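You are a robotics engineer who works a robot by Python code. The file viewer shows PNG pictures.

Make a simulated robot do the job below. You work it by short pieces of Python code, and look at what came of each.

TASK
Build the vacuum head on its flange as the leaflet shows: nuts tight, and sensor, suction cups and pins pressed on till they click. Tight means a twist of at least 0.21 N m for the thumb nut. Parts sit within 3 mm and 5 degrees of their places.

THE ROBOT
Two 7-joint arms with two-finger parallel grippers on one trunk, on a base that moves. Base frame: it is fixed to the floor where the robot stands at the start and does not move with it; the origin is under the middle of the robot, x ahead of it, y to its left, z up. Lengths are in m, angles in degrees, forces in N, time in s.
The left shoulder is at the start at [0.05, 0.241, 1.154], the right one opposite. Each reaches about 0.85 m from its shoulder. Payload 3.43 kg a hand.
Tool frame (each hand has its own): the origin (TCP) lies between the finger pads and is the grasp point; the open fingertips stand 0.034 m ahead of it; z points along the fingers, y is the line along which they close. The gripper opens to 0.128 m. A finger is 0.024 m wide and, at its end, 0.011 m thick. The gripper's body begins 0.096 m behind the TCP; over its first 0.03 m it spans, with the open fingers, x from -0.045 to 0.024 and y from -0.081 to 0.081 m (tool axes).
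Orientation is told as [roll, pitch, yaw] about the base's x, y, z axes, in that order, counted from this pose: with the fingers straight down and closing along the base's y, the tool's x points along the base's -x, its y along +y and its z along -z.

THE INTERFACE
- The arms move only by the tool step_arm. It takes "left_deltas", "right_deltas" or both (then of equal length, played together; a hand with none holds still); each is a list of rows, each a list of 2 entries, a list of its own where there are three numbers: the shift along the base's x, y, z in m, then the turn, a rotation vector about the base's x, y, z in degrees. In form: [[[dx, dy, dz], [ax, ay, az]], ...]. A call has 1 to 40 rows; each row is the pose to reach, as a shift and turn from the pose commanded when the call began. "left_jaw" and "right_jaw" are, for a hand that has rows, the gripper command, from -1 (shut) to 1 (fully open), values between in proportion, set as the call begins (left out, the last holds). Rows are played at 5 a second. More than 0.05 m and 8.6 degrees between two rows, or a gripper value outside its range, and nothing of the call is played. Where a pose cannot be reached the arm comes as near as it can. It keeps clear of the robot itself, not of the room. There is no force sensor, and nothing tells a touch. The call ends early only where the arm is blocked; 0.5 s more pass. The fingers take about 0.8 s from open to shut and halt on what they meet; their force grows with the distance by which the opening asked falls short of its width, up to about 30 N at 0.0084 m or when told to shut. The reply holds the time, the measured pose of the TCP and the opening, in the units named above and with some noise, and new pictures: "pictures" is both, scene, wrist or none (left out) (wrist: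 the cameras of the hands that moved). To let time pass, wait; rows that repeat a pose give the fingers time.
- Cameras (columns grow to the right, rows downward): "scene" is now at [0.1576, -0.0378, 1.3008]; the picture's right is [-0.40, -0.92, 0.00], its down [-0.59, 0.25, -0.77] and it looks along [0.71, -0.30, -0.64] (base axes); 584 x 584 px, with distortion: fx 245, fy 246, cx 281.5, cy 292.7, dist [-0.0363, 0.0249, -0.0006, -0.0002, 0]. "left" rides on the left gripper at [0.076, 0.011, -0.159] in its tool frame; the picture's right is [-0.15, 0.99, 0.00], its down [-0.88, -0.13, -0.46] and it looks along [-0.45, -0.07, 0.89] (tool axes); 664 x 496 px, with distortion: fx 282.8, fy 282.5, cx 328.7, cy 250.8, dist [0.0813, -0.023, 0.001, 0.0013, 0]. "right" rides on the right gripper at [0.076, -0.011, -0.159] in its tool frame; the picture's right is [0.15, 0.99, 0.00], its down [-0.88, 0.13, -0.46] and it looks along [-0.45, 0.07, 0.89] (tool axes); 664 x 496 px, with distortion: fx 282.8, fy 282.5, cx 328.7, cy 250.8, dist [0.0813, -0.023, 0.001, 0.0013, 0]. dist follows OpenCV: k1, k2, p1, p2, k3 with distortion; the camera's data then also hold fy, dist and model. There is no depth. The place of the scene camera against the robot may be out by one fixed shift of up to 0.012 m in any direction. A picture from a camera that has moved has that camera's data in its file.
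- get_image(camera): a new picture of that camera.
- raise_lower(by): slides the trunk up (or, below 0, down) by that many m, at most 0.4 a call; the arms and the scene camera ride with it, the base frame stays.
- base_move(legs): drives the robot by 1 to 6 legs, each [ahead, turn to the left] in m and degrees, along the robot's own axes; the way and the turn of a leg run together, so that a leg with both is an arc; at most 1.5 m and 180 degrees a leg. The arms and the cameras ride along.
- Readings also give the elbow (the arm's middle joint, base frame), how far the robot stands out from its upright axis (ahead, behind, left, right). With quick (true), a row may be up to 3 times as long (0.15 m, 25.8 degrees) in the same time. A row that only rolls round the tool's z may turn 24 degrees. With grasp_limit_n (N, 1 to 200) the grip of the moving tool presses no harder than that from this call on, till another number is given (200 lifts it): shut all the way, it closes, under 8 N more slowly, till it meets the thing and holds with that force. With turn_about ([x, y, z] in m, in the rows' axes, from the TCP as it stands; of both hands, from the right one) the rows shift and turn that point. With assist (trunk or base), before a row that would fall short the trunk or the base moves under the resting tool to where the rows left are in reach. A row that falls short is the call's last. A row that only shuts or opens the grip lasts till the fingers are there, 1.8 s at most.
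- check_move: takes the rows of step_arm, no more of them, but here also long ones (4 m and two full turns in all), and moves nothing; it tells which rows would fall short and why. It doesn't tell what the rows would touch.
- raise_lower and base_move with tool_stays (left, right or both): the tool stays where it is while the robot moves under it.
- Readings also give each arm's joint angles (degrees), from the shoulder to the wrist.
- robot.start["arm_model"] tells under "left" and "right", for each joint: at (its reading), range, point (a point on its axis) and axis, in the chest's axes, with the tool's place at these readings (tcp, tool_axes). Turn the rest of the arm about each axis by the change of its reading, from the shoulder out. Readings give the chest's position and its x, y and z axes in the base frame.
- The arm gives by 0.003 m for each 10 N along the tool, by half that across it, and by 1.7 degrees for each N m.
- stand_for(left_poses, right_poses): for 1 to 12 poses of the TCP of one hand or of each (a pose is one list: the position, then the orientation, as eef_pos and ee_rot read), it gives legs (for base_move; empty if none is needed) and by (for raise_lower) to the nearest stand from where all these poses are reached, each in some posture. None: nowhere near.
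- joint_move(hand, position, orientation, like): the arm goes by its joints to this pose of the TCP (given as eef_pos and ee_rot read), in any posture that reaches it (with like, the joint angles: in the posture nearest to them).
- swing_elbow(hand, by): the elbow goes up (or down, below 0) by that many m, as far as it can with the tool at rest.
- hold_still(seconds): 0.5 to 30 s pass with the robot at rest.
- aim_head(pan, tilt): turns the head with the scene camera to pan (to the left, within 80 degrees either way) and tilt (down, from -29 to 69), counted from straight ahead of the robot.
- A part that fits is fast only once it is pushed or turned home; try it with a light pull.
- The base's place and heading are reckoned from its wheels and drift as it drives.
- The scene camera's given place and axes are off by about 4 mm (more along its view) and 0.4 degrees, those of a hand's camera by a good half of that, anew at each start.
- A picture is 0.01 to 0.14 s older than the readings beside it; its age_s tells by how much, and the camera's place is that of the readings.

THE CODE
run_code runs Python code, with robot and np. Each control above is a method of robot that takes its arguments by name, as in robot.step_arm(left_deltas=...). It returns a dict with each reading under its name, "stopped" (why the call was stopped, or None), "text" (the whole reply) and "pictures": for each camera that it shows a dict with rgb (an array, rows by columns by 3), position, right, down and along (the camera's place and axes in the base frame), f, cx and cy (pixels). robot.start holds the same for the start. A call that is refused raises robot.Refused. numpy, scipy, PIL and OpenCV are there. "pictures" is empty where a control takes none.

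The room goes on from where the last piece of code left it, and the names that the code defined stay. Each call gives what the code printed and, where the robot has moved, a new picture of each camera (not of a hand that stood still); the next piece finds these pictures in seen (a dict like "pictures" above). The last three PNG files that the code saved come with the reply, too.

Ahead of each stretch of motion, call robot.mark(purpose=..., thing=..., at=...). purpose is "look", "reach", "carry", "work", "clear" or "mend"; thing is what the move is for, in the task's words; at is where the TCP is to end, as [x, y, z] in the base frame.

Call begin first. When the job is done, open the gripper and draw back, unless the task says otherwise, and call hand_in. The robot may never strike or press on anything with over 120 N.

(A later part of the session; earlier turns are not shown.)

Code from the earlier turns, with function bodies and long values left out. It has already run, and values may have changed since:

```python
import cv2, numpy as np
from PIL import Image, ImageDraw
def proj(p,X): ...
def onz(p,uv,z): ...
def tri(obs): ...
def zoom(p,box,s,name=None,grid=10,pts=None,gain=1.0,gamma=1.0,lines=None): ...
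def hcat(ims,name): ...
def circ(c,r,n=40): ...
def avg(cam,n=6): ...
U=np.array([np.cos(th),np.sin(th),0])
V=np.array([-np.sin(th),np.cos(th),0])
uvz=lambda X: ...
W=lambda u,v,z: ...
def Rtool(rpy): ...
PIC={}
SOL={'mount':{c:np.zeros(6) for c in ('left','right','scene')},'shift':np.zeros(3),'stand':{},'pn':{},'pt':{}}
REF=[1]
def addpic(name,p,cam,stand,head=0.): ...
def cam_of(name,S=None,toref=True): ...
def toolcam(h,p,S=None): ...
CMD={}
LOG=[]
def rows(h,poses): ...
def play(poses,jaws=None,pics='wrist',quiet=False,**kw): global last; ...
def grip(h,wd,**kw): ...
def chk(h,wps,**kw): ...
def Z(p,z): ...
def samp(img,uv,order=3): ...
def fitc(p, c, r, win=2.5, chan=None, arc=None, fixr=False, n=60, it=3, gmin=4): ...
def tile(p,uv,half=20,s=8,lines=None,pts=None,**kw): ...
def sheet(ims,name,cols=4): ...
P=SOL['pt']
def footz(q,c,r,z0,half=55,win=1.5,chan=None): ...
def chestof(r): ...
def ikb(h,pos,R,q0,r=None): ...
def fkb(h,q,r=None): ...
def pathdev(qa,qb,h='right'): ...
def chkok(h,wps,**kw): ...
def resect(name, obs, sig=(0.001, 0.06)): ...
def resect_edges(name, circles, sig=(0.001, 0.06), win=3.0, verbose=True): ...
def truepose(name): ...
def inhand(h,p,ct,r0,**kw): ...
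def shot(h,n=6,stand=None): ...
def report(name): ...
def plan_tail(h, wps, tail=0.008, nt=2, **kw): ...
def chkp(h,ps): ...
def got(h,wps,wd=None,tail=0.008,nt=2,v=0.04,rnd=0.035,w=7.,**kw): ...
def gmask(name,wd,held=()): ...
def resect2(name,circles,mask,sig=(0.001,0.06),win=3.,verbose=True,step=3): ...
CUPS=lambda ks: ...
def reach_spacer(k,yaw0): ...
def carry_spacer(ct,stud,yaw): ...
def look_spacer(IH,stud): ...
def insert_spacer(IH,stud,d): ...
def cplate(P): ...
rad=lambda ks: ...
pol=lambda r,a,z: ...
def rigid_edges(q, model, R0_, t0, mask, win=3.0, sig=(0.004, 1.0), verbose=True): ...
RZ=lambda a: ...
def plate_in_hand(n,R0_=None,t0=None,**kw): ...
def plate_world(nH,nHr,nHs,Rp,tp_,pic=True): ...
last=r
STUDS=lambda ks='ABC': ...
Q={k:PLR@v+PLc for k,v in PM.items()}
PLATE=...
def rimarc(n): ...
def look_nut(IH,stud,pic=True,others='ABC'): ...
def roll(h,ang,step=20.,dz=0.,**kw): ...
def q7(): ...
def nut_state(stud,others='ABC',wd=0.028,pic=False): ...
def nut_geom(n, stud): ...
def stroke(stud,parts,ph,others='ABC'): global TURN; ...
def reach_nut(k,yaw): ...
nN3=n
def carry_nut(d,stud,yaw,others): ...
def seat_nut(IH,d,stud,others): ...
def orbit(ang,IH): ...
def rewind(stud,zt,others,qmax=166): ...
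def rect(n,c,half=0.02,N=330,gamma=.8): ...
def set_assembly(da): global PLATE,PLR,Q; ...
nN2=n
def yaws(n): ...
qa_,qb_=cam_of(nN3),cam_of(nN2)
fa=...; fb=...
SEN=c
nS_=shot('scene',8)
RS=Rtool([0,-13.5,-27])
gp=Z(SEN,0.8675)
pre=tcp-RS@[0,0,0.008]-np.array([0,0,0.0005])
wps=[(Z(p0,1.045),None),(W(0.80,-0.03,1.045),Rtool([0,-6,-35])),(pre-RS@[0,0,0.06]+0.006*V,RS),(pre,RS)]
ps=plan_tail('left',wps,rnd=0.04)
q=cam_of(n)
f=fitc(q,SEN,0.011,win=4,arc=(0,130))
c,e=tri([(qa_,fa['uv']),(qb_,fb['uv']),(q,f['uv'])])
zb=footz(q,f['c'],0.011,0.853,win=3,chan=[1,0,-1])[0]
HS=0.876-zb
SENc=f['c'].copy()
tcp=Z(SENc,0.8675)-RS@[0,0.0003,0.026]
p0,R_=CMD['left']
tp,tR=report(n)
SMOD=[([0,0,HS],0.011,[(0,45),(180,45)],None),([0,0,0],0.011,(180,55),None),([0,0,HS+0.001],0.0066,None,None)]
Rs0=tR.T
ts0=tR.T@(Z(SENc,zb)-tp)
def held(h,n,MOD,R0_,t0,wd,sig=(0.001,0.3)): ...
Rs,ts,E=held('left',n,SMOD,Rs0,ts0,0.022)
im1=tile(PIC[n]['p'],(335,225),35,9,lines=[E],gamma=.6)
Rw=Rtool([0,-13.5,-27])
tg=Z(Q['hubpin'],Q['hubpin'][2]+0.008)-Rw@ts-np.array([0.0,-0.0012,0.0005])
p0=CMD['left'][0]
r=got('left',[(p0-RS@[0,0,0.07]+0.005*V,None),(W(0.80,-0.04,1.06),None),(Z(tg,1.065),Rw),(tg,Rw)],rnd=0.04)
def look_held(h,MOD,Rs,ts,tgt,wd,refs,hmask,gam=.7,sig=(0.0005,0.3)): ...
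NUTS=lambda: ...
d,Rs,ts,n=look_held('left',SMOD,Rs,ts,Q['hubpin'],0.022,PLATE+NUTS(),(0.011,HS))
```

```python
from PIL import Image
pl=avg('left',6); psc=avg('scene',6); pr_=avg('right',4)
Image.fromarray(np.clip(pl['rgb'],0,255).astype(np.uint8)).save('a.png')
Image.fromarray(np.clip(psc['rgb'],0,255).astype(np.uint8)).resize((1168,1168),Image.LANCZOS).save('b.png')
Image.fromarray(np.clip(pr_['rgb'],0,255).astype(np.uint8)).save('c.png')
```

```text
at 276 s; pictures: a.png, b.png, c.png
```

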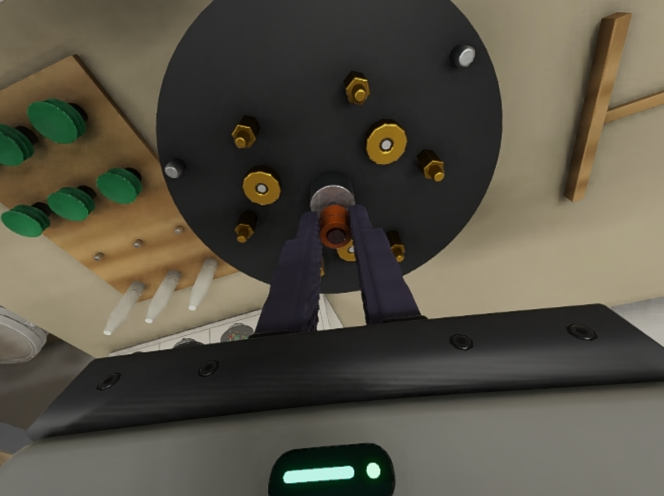

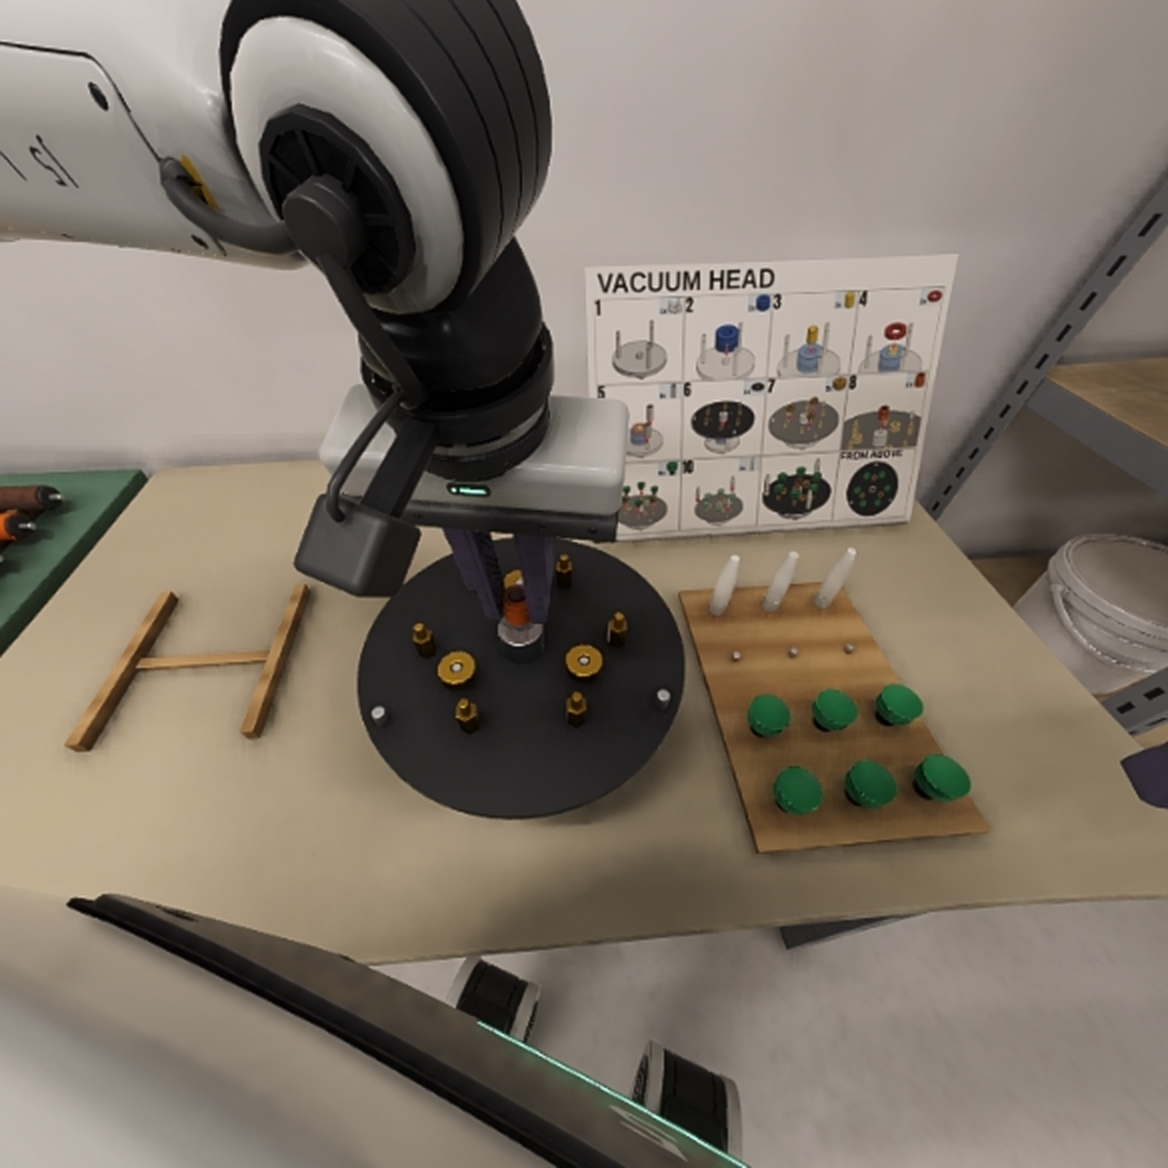

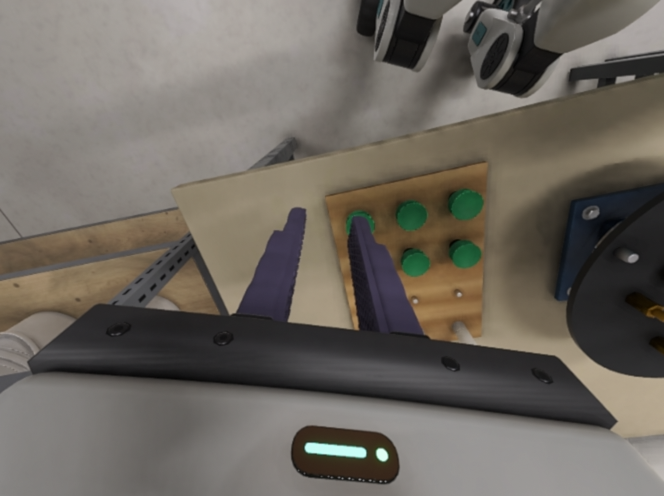

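```python
nL=shot('left',10); 
off,R_,t_,nL=look_held('left',SMOD,Rs,ts,Q['hubpin'],0.0207,PLATE+NUTS(),(0.011,HS))
psc=avg('scene',16)
hd=np.degrees(np.arctan2(last['chest axes'][0][1],last['chest axes'][0][0]))
addpic('S8',psc,'scene',REF[0],hd); PIC['S8']['sig']=(0.002,0.2)
qs=cam_of('S8'); print(qs['position'],psc['position'])
tp,tR=truepose(nL); b=tp+tR@ts
print(Q['hub'],Q['hubpin'],b)
print(PLATE)
zoom(qs,(235,280,285,340),16,name='b.png',gamma=.7,grid=10)
zoom(qs,(170,260,350,420),6,name='c.png',gamma=.7,grid=0,pts=proj(qs,np.array([Q[k] for k in Q])))
```

```text
L226 pn [-0.24 -1.66  0.65] [ 0.07  -0.052  0.136] n 194 med px 0.13
L226 true [ 0.5627 -0.2442  1.0295] [  0.53 -13.38 -27.29] true-cmd [ 0.12 -1.53 -0.36]
fit d [ 0.04  0.   -0.18] [-0.06  0.04  0.01] n 31 med px 0.32
held t [ 3.21  0.28 35.75]
off [-0.   -0.   -7.55] axis tilt [-0.06 -0.26]
[ 0.3413 -0.2009  1.2787] [ 0.3378 -0.1992  1.2873]
[ 0.5675 -0.246   0.9771] [ 0.5675 -0.246   0.9865] [ 0.5676 -0.246   0.9939]
[(array([ 0.5675, -0.246 ,  0.9507]), 0.1302, None, None), (array([ 0.5675, -0.246 ,  0.9771]), 0.0171, None, None), (array([ 0.4826, -0.3268,  0.9643]), 0.0042, (0, 120), None), (array([ 0.54  , -0.1321,  0.9643]), 0.0042, (0, 120), None), (array([ 0.6799, -0.2792,  0.9643]), 0.0042, (0, 120), None), (array([ 0.4826, -0.3268,  0.9643]), 0.0042, (0, 120), None), (array([ 0.54  , -0.1321,  0.9643]), 0.0042, (0, 120), None), (array([ 0.6799, -0.2792,  0.9643]), 0.0042, (0, 120), None)]
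at 276 s; pictures: a.png, b.png, c.png
```

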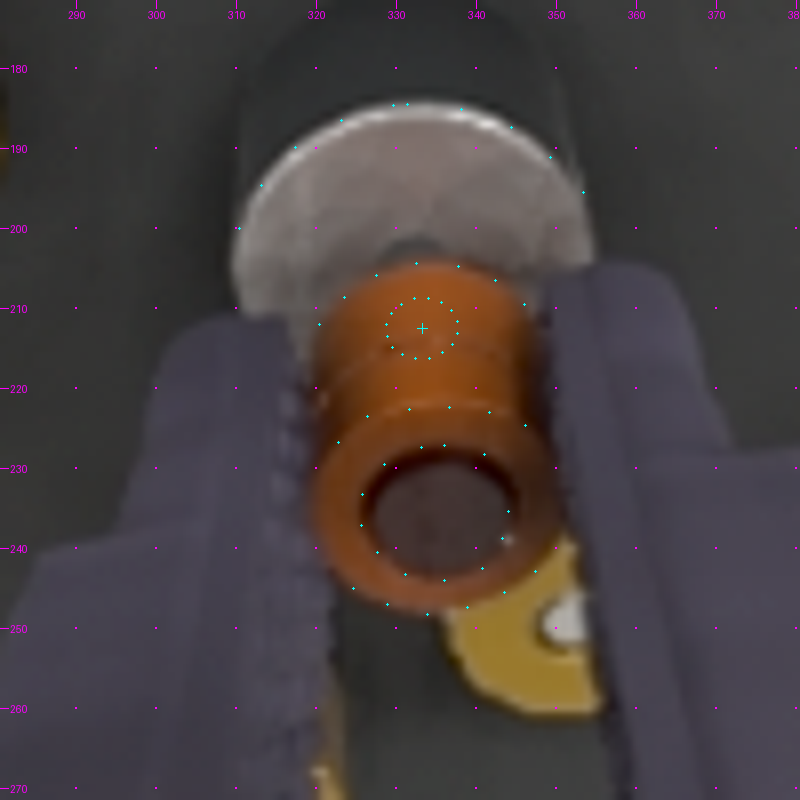

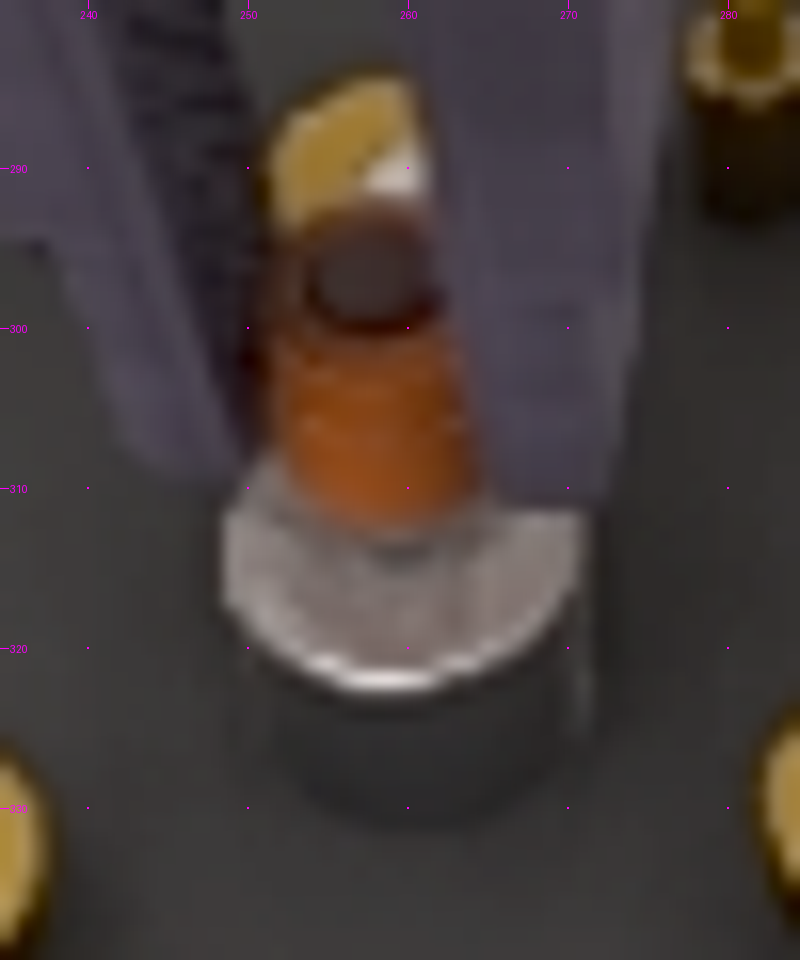

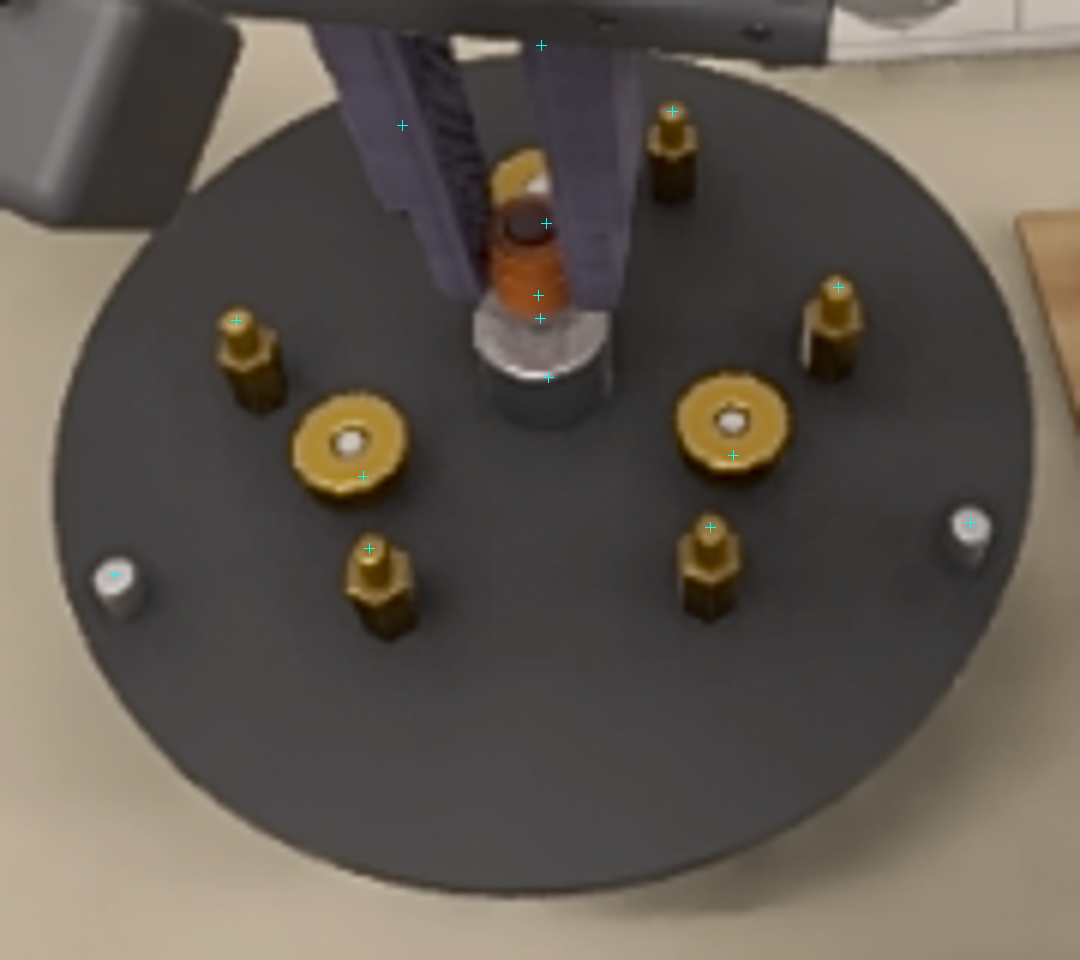

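```python
print([k for k in P.keys()])
sk=[k for k in P if 'sen' in k.lower()]; print({k:P[k] for k in sk})
c=P[sk[0]]
ims=[]
for n in PIC:
    try: q=cam_of(n)
    except Exception as e: continue
    dd=c-q['position']; 
    if dd@q['along']/np.linalg.norm(dd)<0.6 or np.linalg.norm(dd)>0.42: continue
    uv=proj(q,c[None])[0]
    H,W_=q['rgb'].shape[:2]
    if not(15<uv[0]<W_-15 and 15<uv[1]<H-15): continue
    px=q['rgb'][int(uv[1])-8:int(uv[1])+9,int(uv[0])-8:int(uv[0])+9].astype(int).reshape(-1,3)
    org=((px[:,0]>1.6*px[:,1])&(px[:,0]>60)).sum()
    if org>20:
        print(n,np.linalg.norm(dd).round(3),'zen',np.degrees(np.arctan2(np.hypot(*dd[:2]),-dd[2])).round(1),'az',np.degrees(np.arctan2(dd[1],dd[0])).round(1),org)
        ims.append((n,q,uv))
print(len(ims))
```

```text
['base_FL', 'base_FR', 'blue', 'board_FL', 'board_FR', 'boltL', 'boltR', 'boss', 'cup1', 'cup2', 'cup3', 'cup4', 'cup5', 'cup6', 'pin1', 'pin2', 'pin3', 'ring', 'sp1', 'sp2', 'sp3', 'stA', 'stA0', 'stB', 'stB0', 'stC', 'stC0', 'yel', 'hA', 'hB', 'hC', 'hub', 'n150', 'n210', 'n270', 'n30', 'n330', 'n90', 'nut1', 'nut2', 'nut3', 'pgA', 'pgB', 'pgC', 'sens', 'flg', 'hubpin']
{'sens': array([ 0.9288, -0.3343,  0.8764])}
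L177 0.217 zen 37.3 az -11.6 81
L178 0.216 zen 38.3 az -11.9 89
L202 0.215 zen 36.8 az -46.7 273
L203 0.211 zen 37.3 az -47.4 264
L222 0.196 zen 36.3 az -30.9 96
L223 0.19 zen 37.9 az -31.9 77
6
at 276 s; pictures: none, as the robot has not moved
```

```python
names=[n for n in PIC if n.startswith('L') and n[1:].isdigit()]
print(names[-14:])
ims=[]
for n in names[-9:]:
    q=cam_of(n); im=Image.fromarray(q['rgb']); ImageDraw.Draw(im).text((5,5),n,fill=(255,0,255)); ims.append(im)
sheet(ims,'a.png',cols=3)
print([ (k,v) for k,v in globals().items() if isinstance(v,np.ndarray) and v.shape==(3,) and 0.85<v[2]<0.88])
```

```text
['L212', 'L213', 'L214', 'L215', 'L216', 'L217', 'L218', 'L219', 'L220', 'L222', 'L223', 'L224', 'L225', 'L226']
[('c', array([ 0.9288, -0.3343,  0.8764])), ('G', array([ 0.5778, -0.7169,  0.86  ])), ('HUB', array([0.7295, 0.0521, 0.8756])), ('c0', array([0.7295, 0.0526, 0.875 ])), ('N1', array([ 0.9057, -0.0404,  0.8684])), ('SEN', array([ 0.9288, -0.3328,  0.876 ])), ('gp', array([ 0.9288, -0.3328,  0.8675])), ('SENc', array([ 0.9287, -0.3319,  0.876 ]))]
at 276 s; pictures: a.png
```

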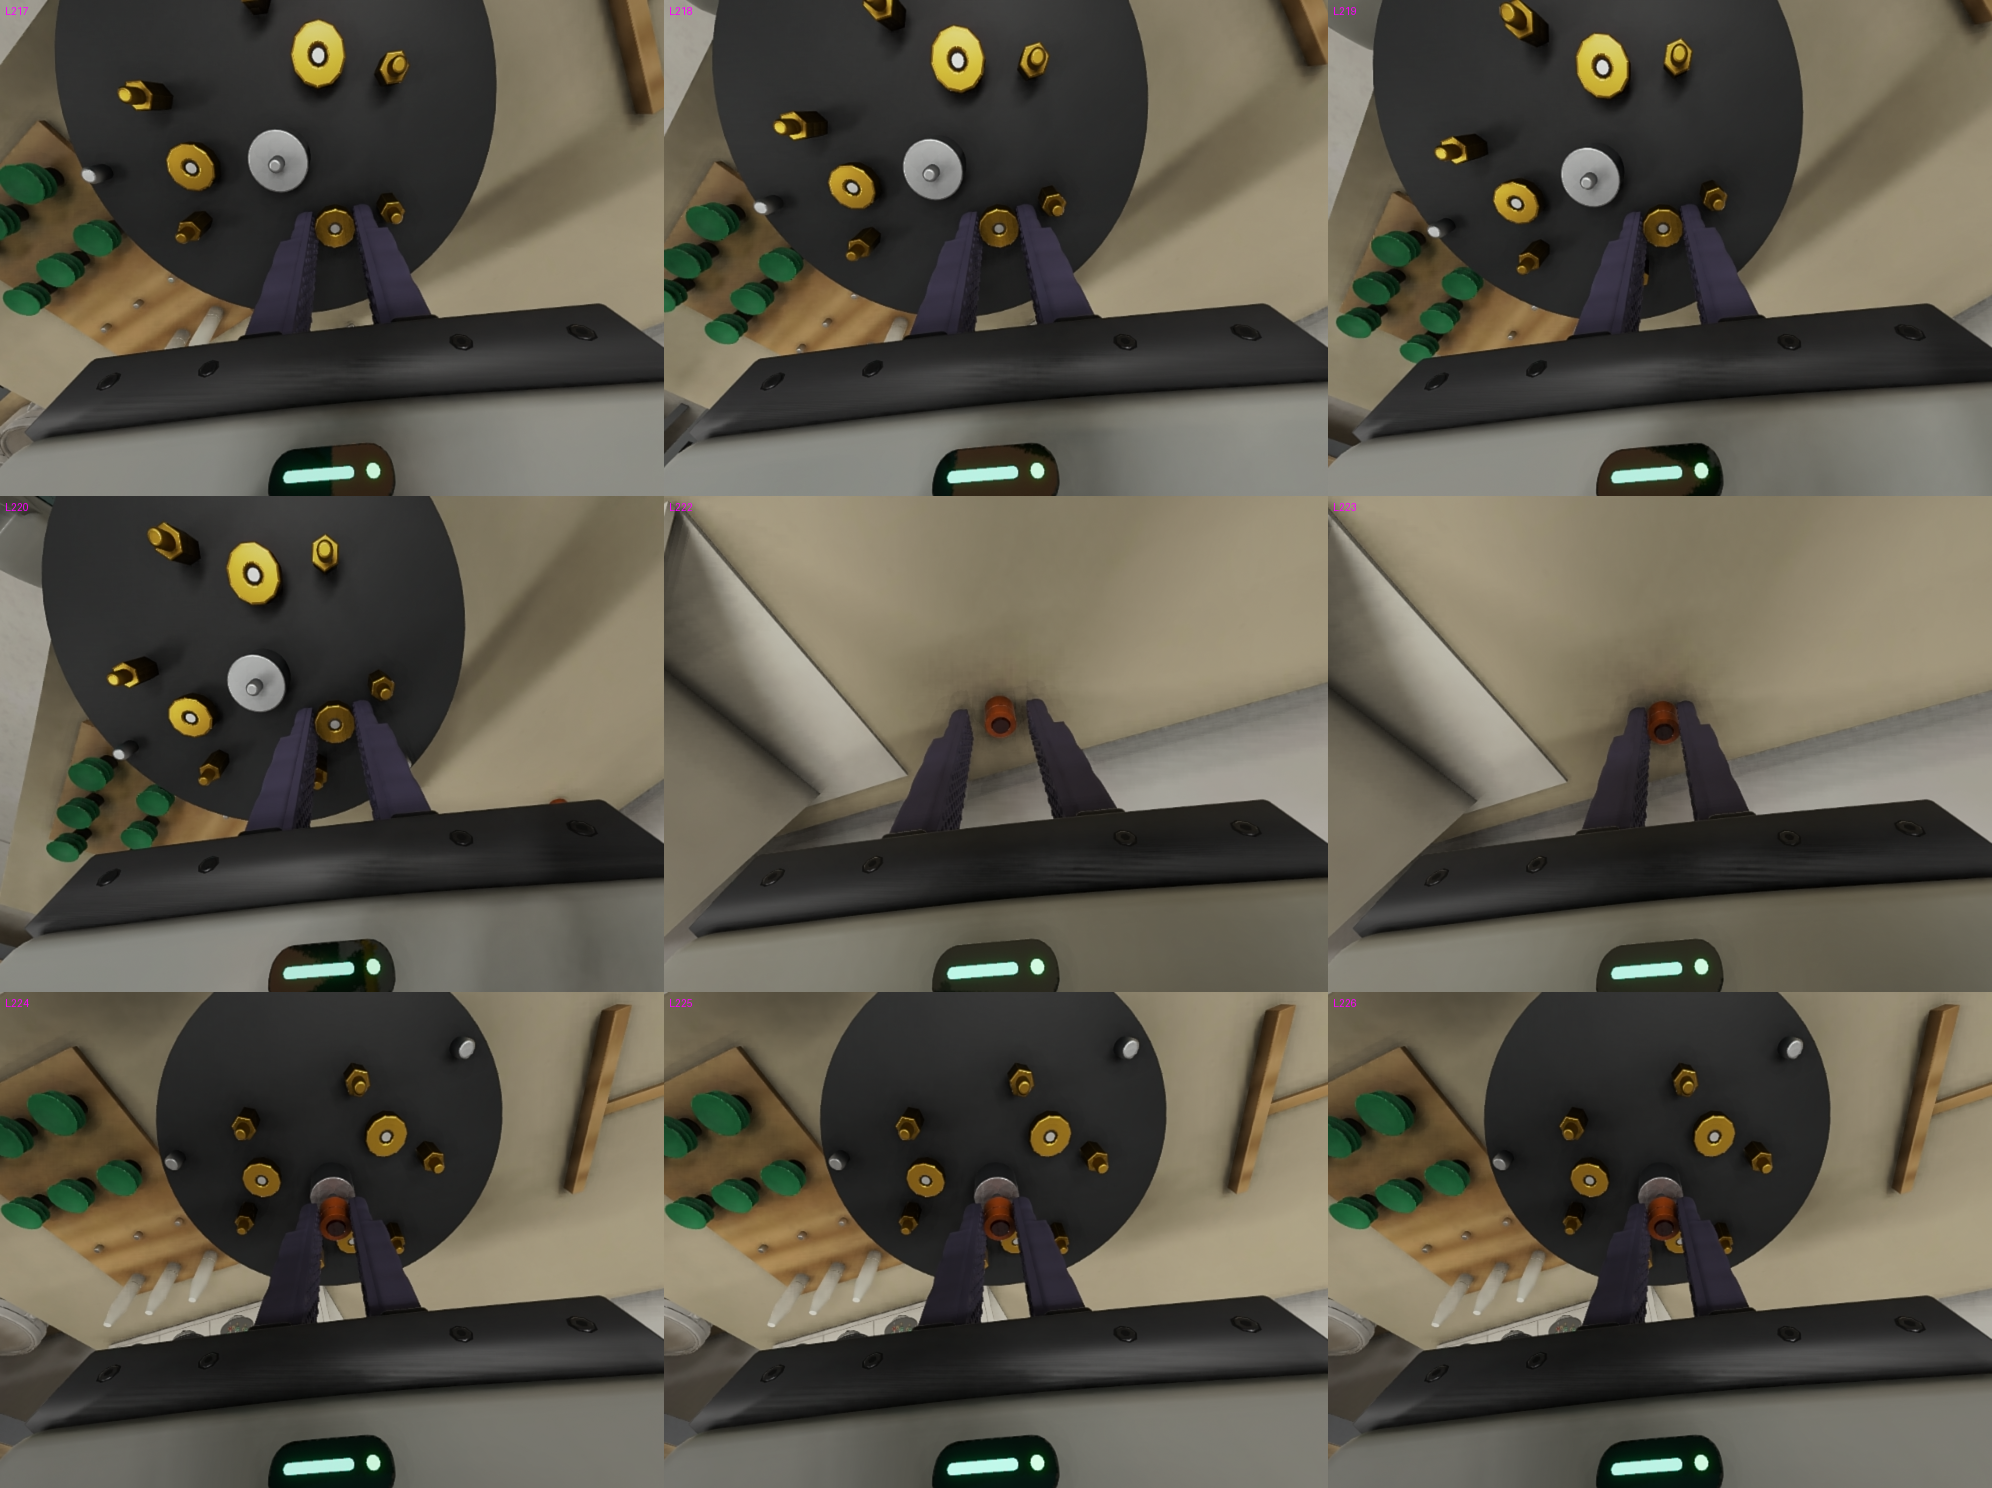

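```python
ims=[]
for n in ['L222','L223','L226']:
    q=cam_of(n); c=SEN if n!='L226' else b+[0,0,HS]
    uv=proj(q,(c-[0,0,.01])[None])[0]
    ims.append(tile(q,uv,28,12,gamma=.6))
hcat(ims,'a.png')
ims=[]
for n in PIC:
    q=cam_of(n); c=SEN-[0,0,.01]; dd=c-q['position']
    if dd@q['along']/np.linalg.norm(dd)<0.55 or np.linalg.norm(dd)>0.6: continue
    uv=proj(q,c[None])[0]; H,W_=q['rgb'].shape[:2]
    if not(15<uv[0]<W_-15 and 15<uv[1]<H-15): continue
    px=q['rgb'][int(uv[1])-4:int(uv[1])+5,int(uv[0])-4:int(uv[0])+5].astype(int).reshape(-1,3)
    org=((px[:,0]>1.8*px[:,1])&(px[:,0]>50)).sum()
    if org>15:
        print(n,np.linalg.norm(dd).round(3),'zen',np.degrees(np.arctan2(np.hypot(*dd[:2]),-dd[2])).round(1),'az',np.degrees(np.arctan2(dd[1],dd[0])).round(1),org)
        im=tile(q,uv,20,8,gamma=.6,grid=0,lines=[proj(q,circ(SEN,.011,16)),proj(q,circ(Z(SEN,.8564),.011,16))]); ImageDraw.Draw(im).text((5,5),n,fill=(255,0,255)); ims.append(im)
sheet(ims,'b.png',cols=5)
```

```text
L177 0.225 zen 35.6 az -10.9 55
L178 0.224 zen 36.5 az -11.3 63
L202 0.223 zen 35.0 az -46.3 73
L203 0.219 zen 35.4 az -47.0 74
L222 0.204 zen 34.4 az -30.2 58
L223 0.197 zen 35.9 az -31.3 41
at 276 s; pictures: b.png
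```

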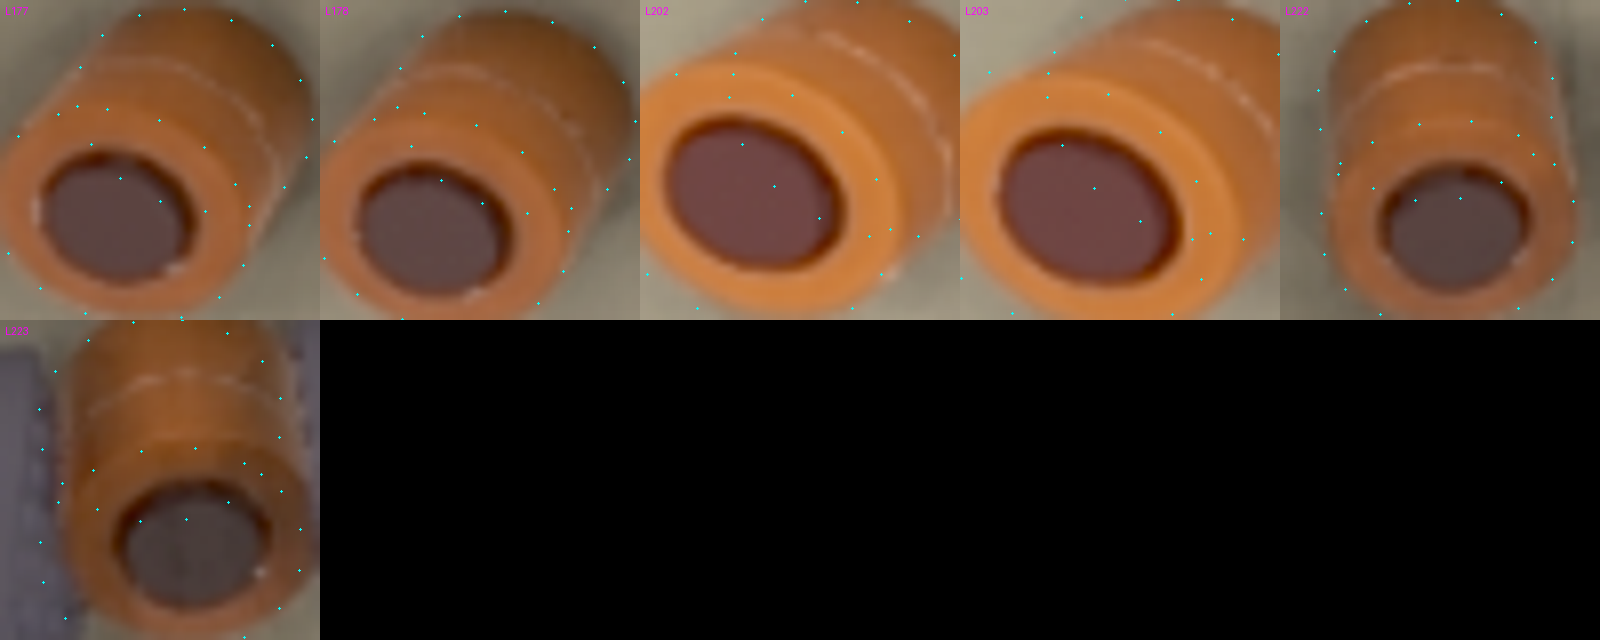

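```python
psc=avg('scene',40); addpic('S8',psc,'scene',REF[0],hd)
M=np.zeros((584,584),np.uint8)
cv2.fillPoly(M,[np.array([(160,200),(315,200),(312,274),(278,274),(274,313),(243,311),(232,274),(212,274),(200,302),(160,302)],np.int32)],1)
print(NUTS())
refs=[PLATE[0],(Q['hub'],0.0171,(180,95),None)]+PLATE[2:5]+NUTS()
SOL['pn'].pop('S8',None)
E=resect2('S8',refs,M,sig=(0.004,0.5),win=2.5)
qs=cam_of('S8')
for nm,c,r,arc in [('hub',Q['hub'],0.0171,(180,95)),('nA',Z(P['stA'],.9668),.014,(0,110)),('nB',Z(P['stB'],.9668),.014,(0,110))]:
    f=fitc(qs,c,r,win=1.5,arc=arc); print(nm,((f['c']-c)*1e3).round(2),round(f['r']*1e3,2),f['rms'])
ql=cam_of(nL)
top=b+[0,0,HS+0.001]
fl=fitc(ql,top,0.0066,win=2); print('lens L',((fl['c']-top)*1e3).round(2),fl['r'],fl['rms'])
fs=fitc(qs,top,0.0066,win=1.5,arc=(-90,120) ); print('lens S',((fs['c']-top)*1e3).round(2),fs['r'],fs['rms'])
fs2=fitc(qs,top,0.0066,win=1.5,arc=(90,120) ); print('lens S',((fs2['c']-top)*1e3).round(2),fs2['r'],fs2['rms'])
zoom(qs,(235,280,285,340),16,name='b.png',gamma=.6,grid=10,lines=[proj(qs,circ(top,.0066,20)),proj(qs,circ(b,.011,24)),proj(qs,circ(b+[0,0,HS],.011,24)),proj(qs,circ(Q['hub'],.0171,30))])
u=(b-ql['position']); u/=np.linalg.norm(u); b2=b+u*0.004
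zoom(qs,(235,280,285,340),16,name='c.png',gamma=.6,grid=10,lines=[proj(qs,circ(b2+[0,0,HS+.0014],.0067,20)),proj(qs,circ(b2,.0112,24)),proj(qs,circ(b2+[0,0,HS+.0004],.0112,24)),proj(qs,circ(Q['hub'],.0171,30))])
print(u,proj(qs,b2[None])-proj(qs,b[None]))
print([(l[0],round(l[1][0][2],3),l[-1]) for l in LOG if l[-1]<0.03][::6])
```

```text
[(array([ 0.5281, -0.2834,  0.9668]), 0.0031, None, None), (array([ 0.5551, -0.192 ,  0.9668]), 0.0031, None, None), (array([ 0.6207, -0.2611,  0.9668]), 0.0031, None, None)]
S8 pn [ 0.54  0.6  -0.04] [-0.139 -0.014 -0.004] n 167 med px 0.15
hub [-0.58  0.22  0.  ] 17.16 0.16798883375297036
nA [ 0.54 -0.17  0.  ] 13.72 0.13466676331970867
nB [0.89 0.09 0.  ] 13.72 0.1028185541225495
lens L [-0.01  0.1   0.  ] 0.006810513183213948 0.1232114433194452
lens S [1.4  0.59 0.  ] 0.008251760155331626 0.5723387727479625
lens S [-0.96 -0.09  0.  ] 0.0061973355796831895 0.20304950032882585
[ 0.4828 -0.2807 -0.8295] [[0.5098 0.2352]]
[('right', np.float64(0.896), 0.0), ('right', np.float64(1.017), 0.0171), ('right', np.float64(0.916), 0.0172), ('left', np.float64(0.998), 0.0258), ('left', np.float64(0.99), 0.026), ('left', np.float64(0.989), 0.0269), ('left', np.float64(0.989), 0.0265), ('left', np.float64(0.99), 0.026), ('left', np.float64(0.989), 0.0267), ('left', np.float64(0.989), 0.0263), ('left', np.float64(0.989), 0.0261), ('left', np.float64(0.989), 0.0271), ('left', np.float64(1.03), 0.0207)]
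at 276 s; pictures: b.png, c.png
```

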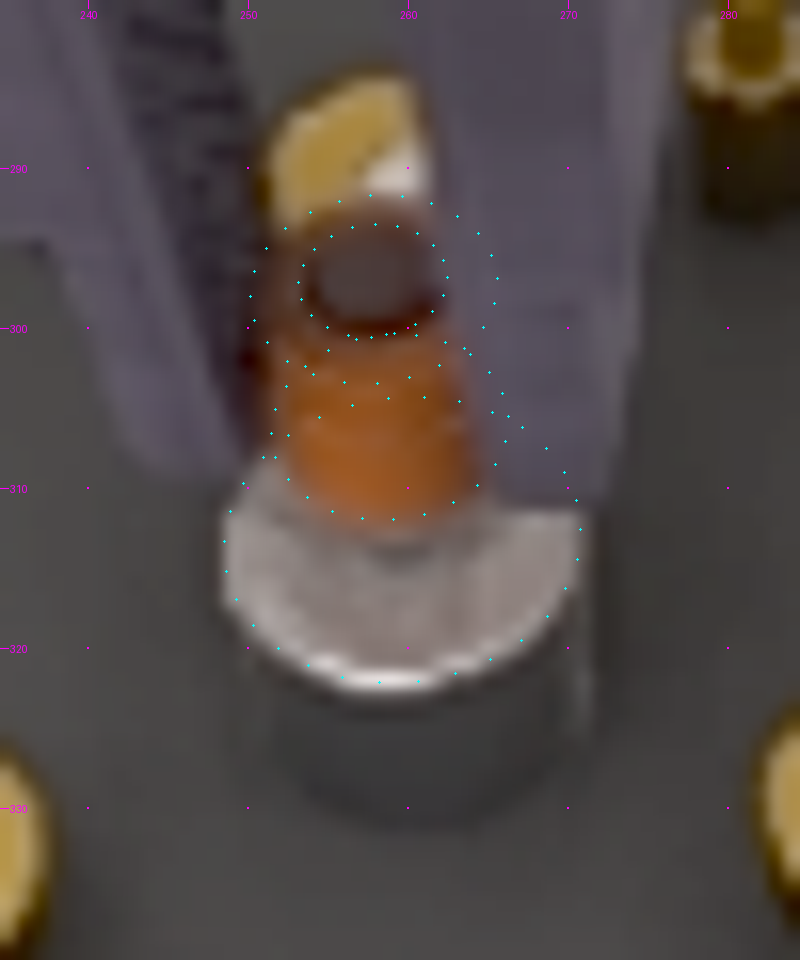

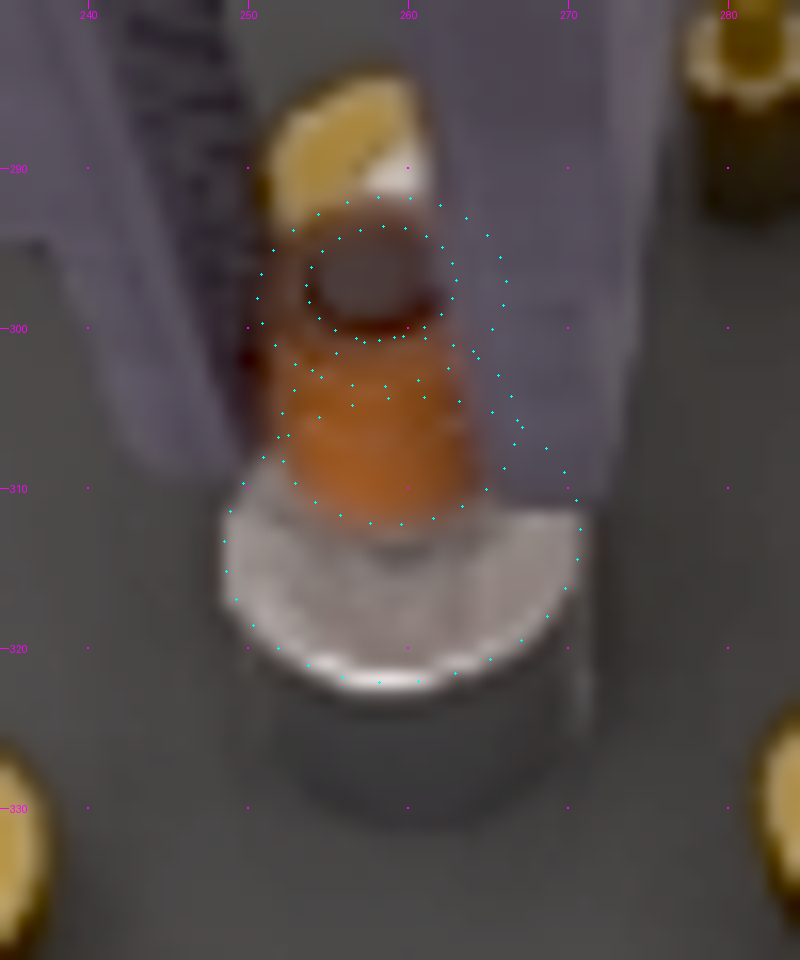

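```python
h='left'; p0,R0c=CMD[h]
sh=-0.0006*np.array([np.cos(np.radians(-30)),np.sin(np.radians(-30)),0])
robot.mark(purpose='carry',thing='sensor',at=[float(x) for x in p0+sh+[0,0,-0.012]])
ps=[(p0+sh+[0,0,-z],R0c) for z in (0.003,0.006,0.009,0.0115)]
play({h:ps},pics=None)
off,R_,t_,nL=look_held('left',SMOD,Rs,ts,Q['hubpin'],0.0207,PLATE+NUTS(),(0.011,HS))
```

```text
left t=277.4 cmd [ 0.562  -0.2424  1.0184] err [-1.5  0.3 -0.3] rot [0.2, -13.0, -27.2] w 0.0207
L227 pn [-0.76 -1.11 -0.4 ] [ 0.021  0.042 -0.003] n 191 med px 0.15
L227 true [ 0.561  -0.2437  1.0181] [  0.41 -13.14 -27.12] true-cmd [-1.05 -1.33 -0.34]
fit d [-0.69  0.02 -0.35] [-0.01  0.2   0.  ] n 28 med px 0.18
held t [ 2.48  0.29 35.58]
off [ 1.24 -0.22  3.62] axis tilt [ 0.37 -0.29]
at 277 s; pictures: scene, left, a.png
```

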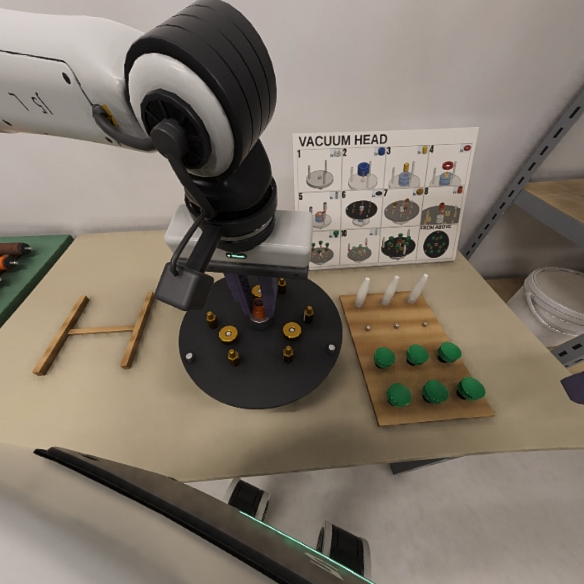

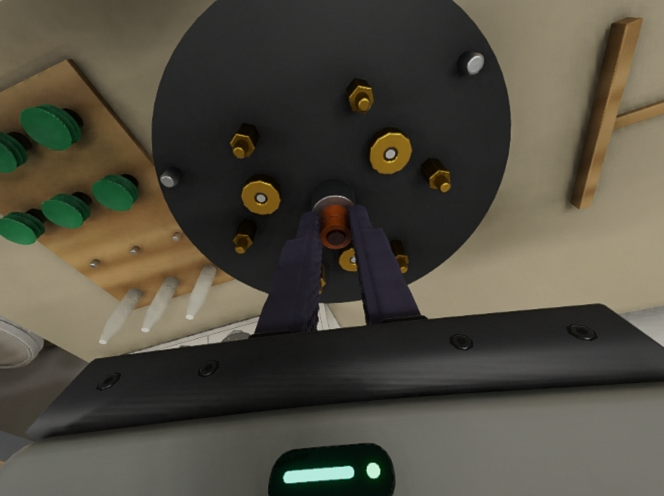

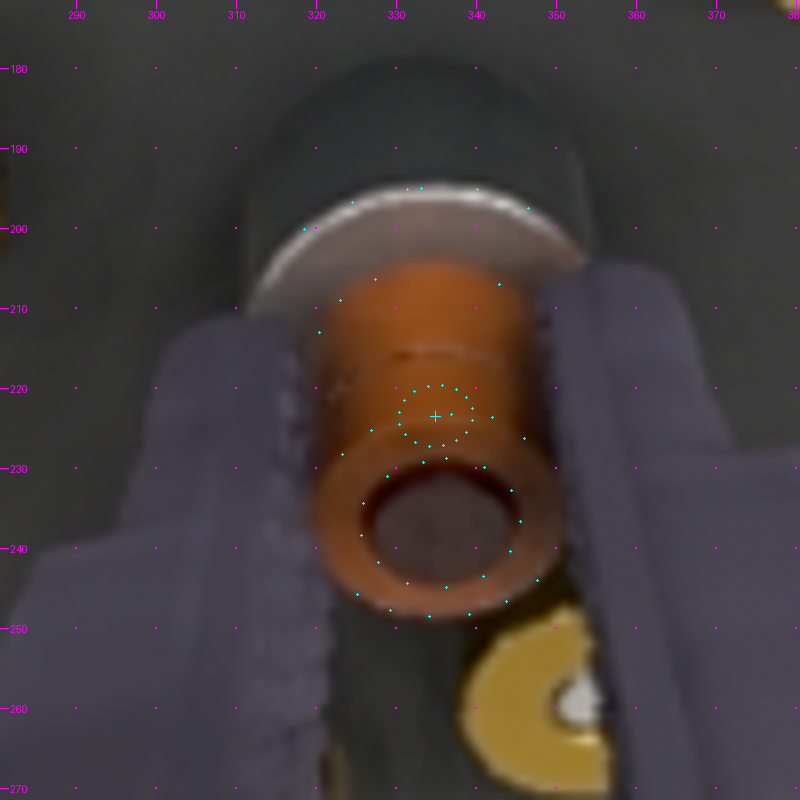

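```python
p1=CMD[h][0].copy()
sh=-0.0006*np.array([np.cos(np.radians(-30)),np.sin(np.radians(-30)),0])
robot.mark(purpose='work',thing='sensor',at=[float(x) for x in p1+sh+[0,0,-0.005]])
ps=[(p1+sh+[0,0,-z],R0c) for z in (0.002,0.0045,0.007,0.0095)]
play({h:ps},pics=None)
off,R_,t_,nL=look_held('left',SMOD,R_,t_,Q['hubpin'],0.0207,PLATE+NUTS(),(0.011,HS))
```

```text
left t=278.3 cmd [ 0.5615 -0.2421  1.0089] err [-1.4 -0.6  7.4] rot [0.2, -13.9, -27.1] w 0.0207
L228 pn [-1.14 -1.65 -0.74] [ 0.012  0.069 -0.061] n 186 med px 0.14
L228 true [ 0.5602 -0.2431  1.0169] [  0.33 -13.9  -26.98] true-cmd [-1.26 -1.06  8.  ]
fit d [ 0.2   0.1  -0.18] [-0.04 -0.03  0.01] n 30 med px 0.34
held t [ 2.68  0.39 35.4 ]
off [ 1.75 -0.75  4.58] axis tilt [-0.31  0.1 ]
at 278 s; pictures: scene, a.png
```

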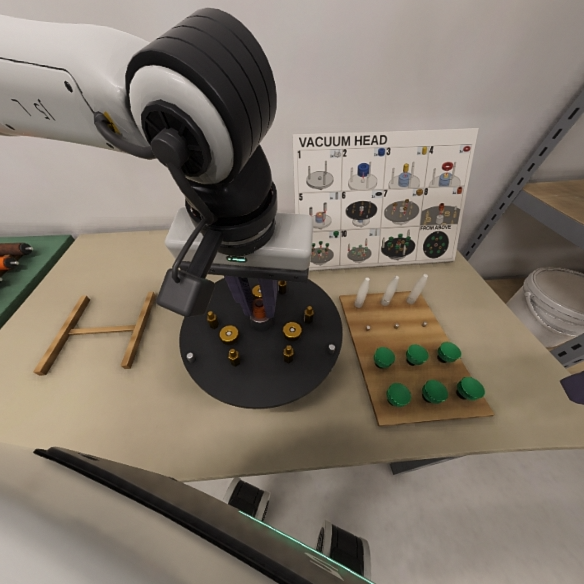

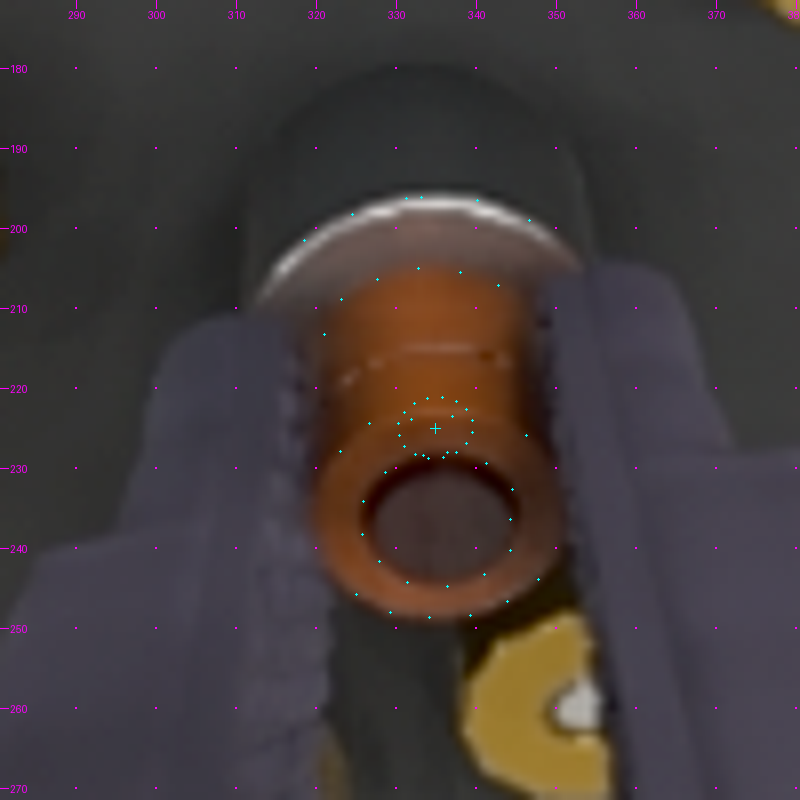

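```python
def gap_px(n):
    q=cam_of(n); fh=fitc(q,Q['hub'],0.0171,win=2,arc=(180,45),fixr=True)
    out=[]
    for r in (0.011,):
        zs=np.arange(-0.002,0.008,0.0001); 
        d=Q['hub']-q['position']; a0=np.arctan2(d[1],d[0]); t=a0+np.pi+np.radians(np.linspace(-35,35,15)); e=np.c_[np.cos(t),np.sin(t),0*t]
        img=q['rgb'].astype(float); ch=(img[...,0]-img[...,2])[...,None].repeat(3,2)
        val=np.array([samp(ch,proj(q,fh['c']+[0,0,z]+r*e))[...,0].mean() for z in np.arange(-0.005,0.011,0.0001)])
        zz=np.arange(-0.005,0.011,0.0001); lo,hi=val[:8].mean(),val[-25:].mean(); 
        out.append(round(float(np.interp((lo+hi)/2,np.maximum.accumulate(val),zz))*1e3,2))
    return ((fh['c']-Q['hub'])*1e3).round(2),out
for n in ('L226','L227','L228'): print(n,gap_px(n))
p2=CMD[h][0].copy()
ps=[(p2+[0.0003,-0.0002,-z],R0c) for z in (0.002,0.004,0.0055)]
play({h:ps},pics=None)
off,R_,t_,nL=look_held('left',SMOD,R_,t_,Q['hubpin'],0.0207,PLATE+NUTS(),(0.011,HS)); print(gap_px(nL))
```

```text
L226 (array([-0.56,  0.11,  0.  ]), [-5.0])
L227 (array([-0.54,  0.1 ,  0.  ]), [2.55])
L228 (array([-0.56,  0.14,  0.  ]), [1.73])
left t=279.3 cmd [ 0.5618 -0.2423  1.0034] err [-0.3 -0.9 10.2] rot [0.2, -13.6, -26.9] w 0.0208
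L229 pn [ 0.4  -1.81 -0.24] [0.042 0.057 0.023] n 190 med px 0.15
L229 true [ 0.561  -0.2435  1.0126] [  0.37 -13.77 -26.95] true-cmd [-0.81 -1.24  9.25]
fit d [-0.99 -0.22 -0.79] [0.   0.25 0.  ] n 29 med px 0.35
held t [ 1.69  0.17 34.6 ]
off [0.47 0.13 7.84] axis tilt [ 0.01 -0.11]
(array([-0.56,  0.13,  0.  ]), [1.51])
at 279 s; pictures: scene, left, a.png
```

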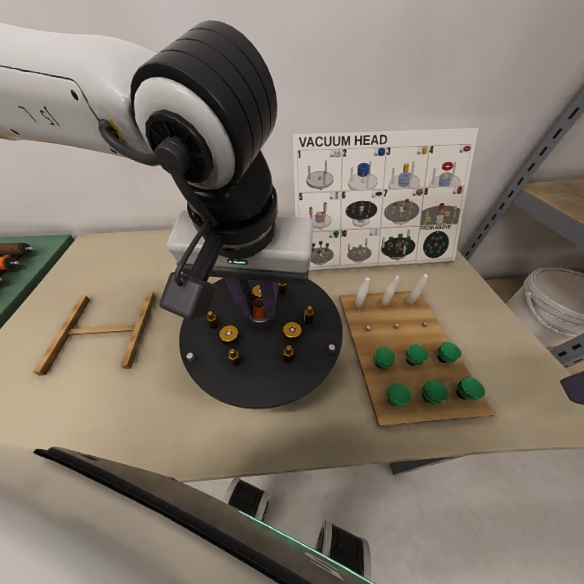

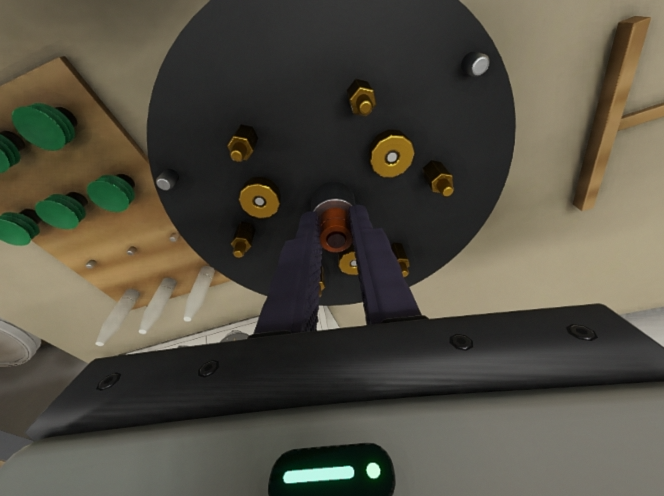

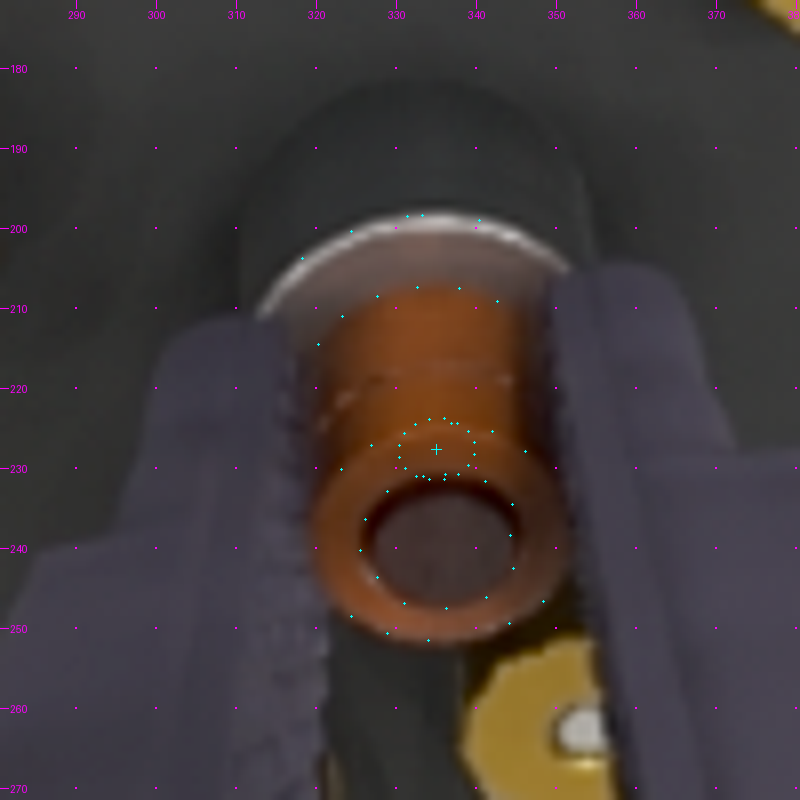

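```python
p3=CMD[h][0].copy()
ps=[(Z(p3,z),R0c) for z in (1.009,1.013,1.0158)]
play({h:ps},pics=None)
off,R_,t_,nL=look_held('left',SMOD,R_,t_,Q['hubpin'],0.0207,PLATE+NUTS(),(0.011,HS)); print(gap_px(nL))
```

```text
left t=280.1 cmd [ 0.5618 -0.2423  1.0158] err [ 0.1 -1.  -2.1] rot [0.4, -13.1, -27.1] w 0.0204
L230 pn [-0.66  0.77  0.19] [ 0.008 -0.091  0.014] n 188 med px 0.16
L230 true [ 0.5612 -0.2436  1.0127] [  0.44 -13.18 -27.18] true-cmd [-0.58 -1.32 -3.09]
fit d [-0.37  0.01 -0.55] [ 0.01  0.03 -0.  ] n 30 med px 0.37
held t [ 1.33  0.18 34.05]
off [0.33 0.13 7.21] axis tilt [ 0.53 -0.44]
(array([-0.53,  0.14,  0.  ]), [1.61])
at 280 s; pictures: scene, a.png
```

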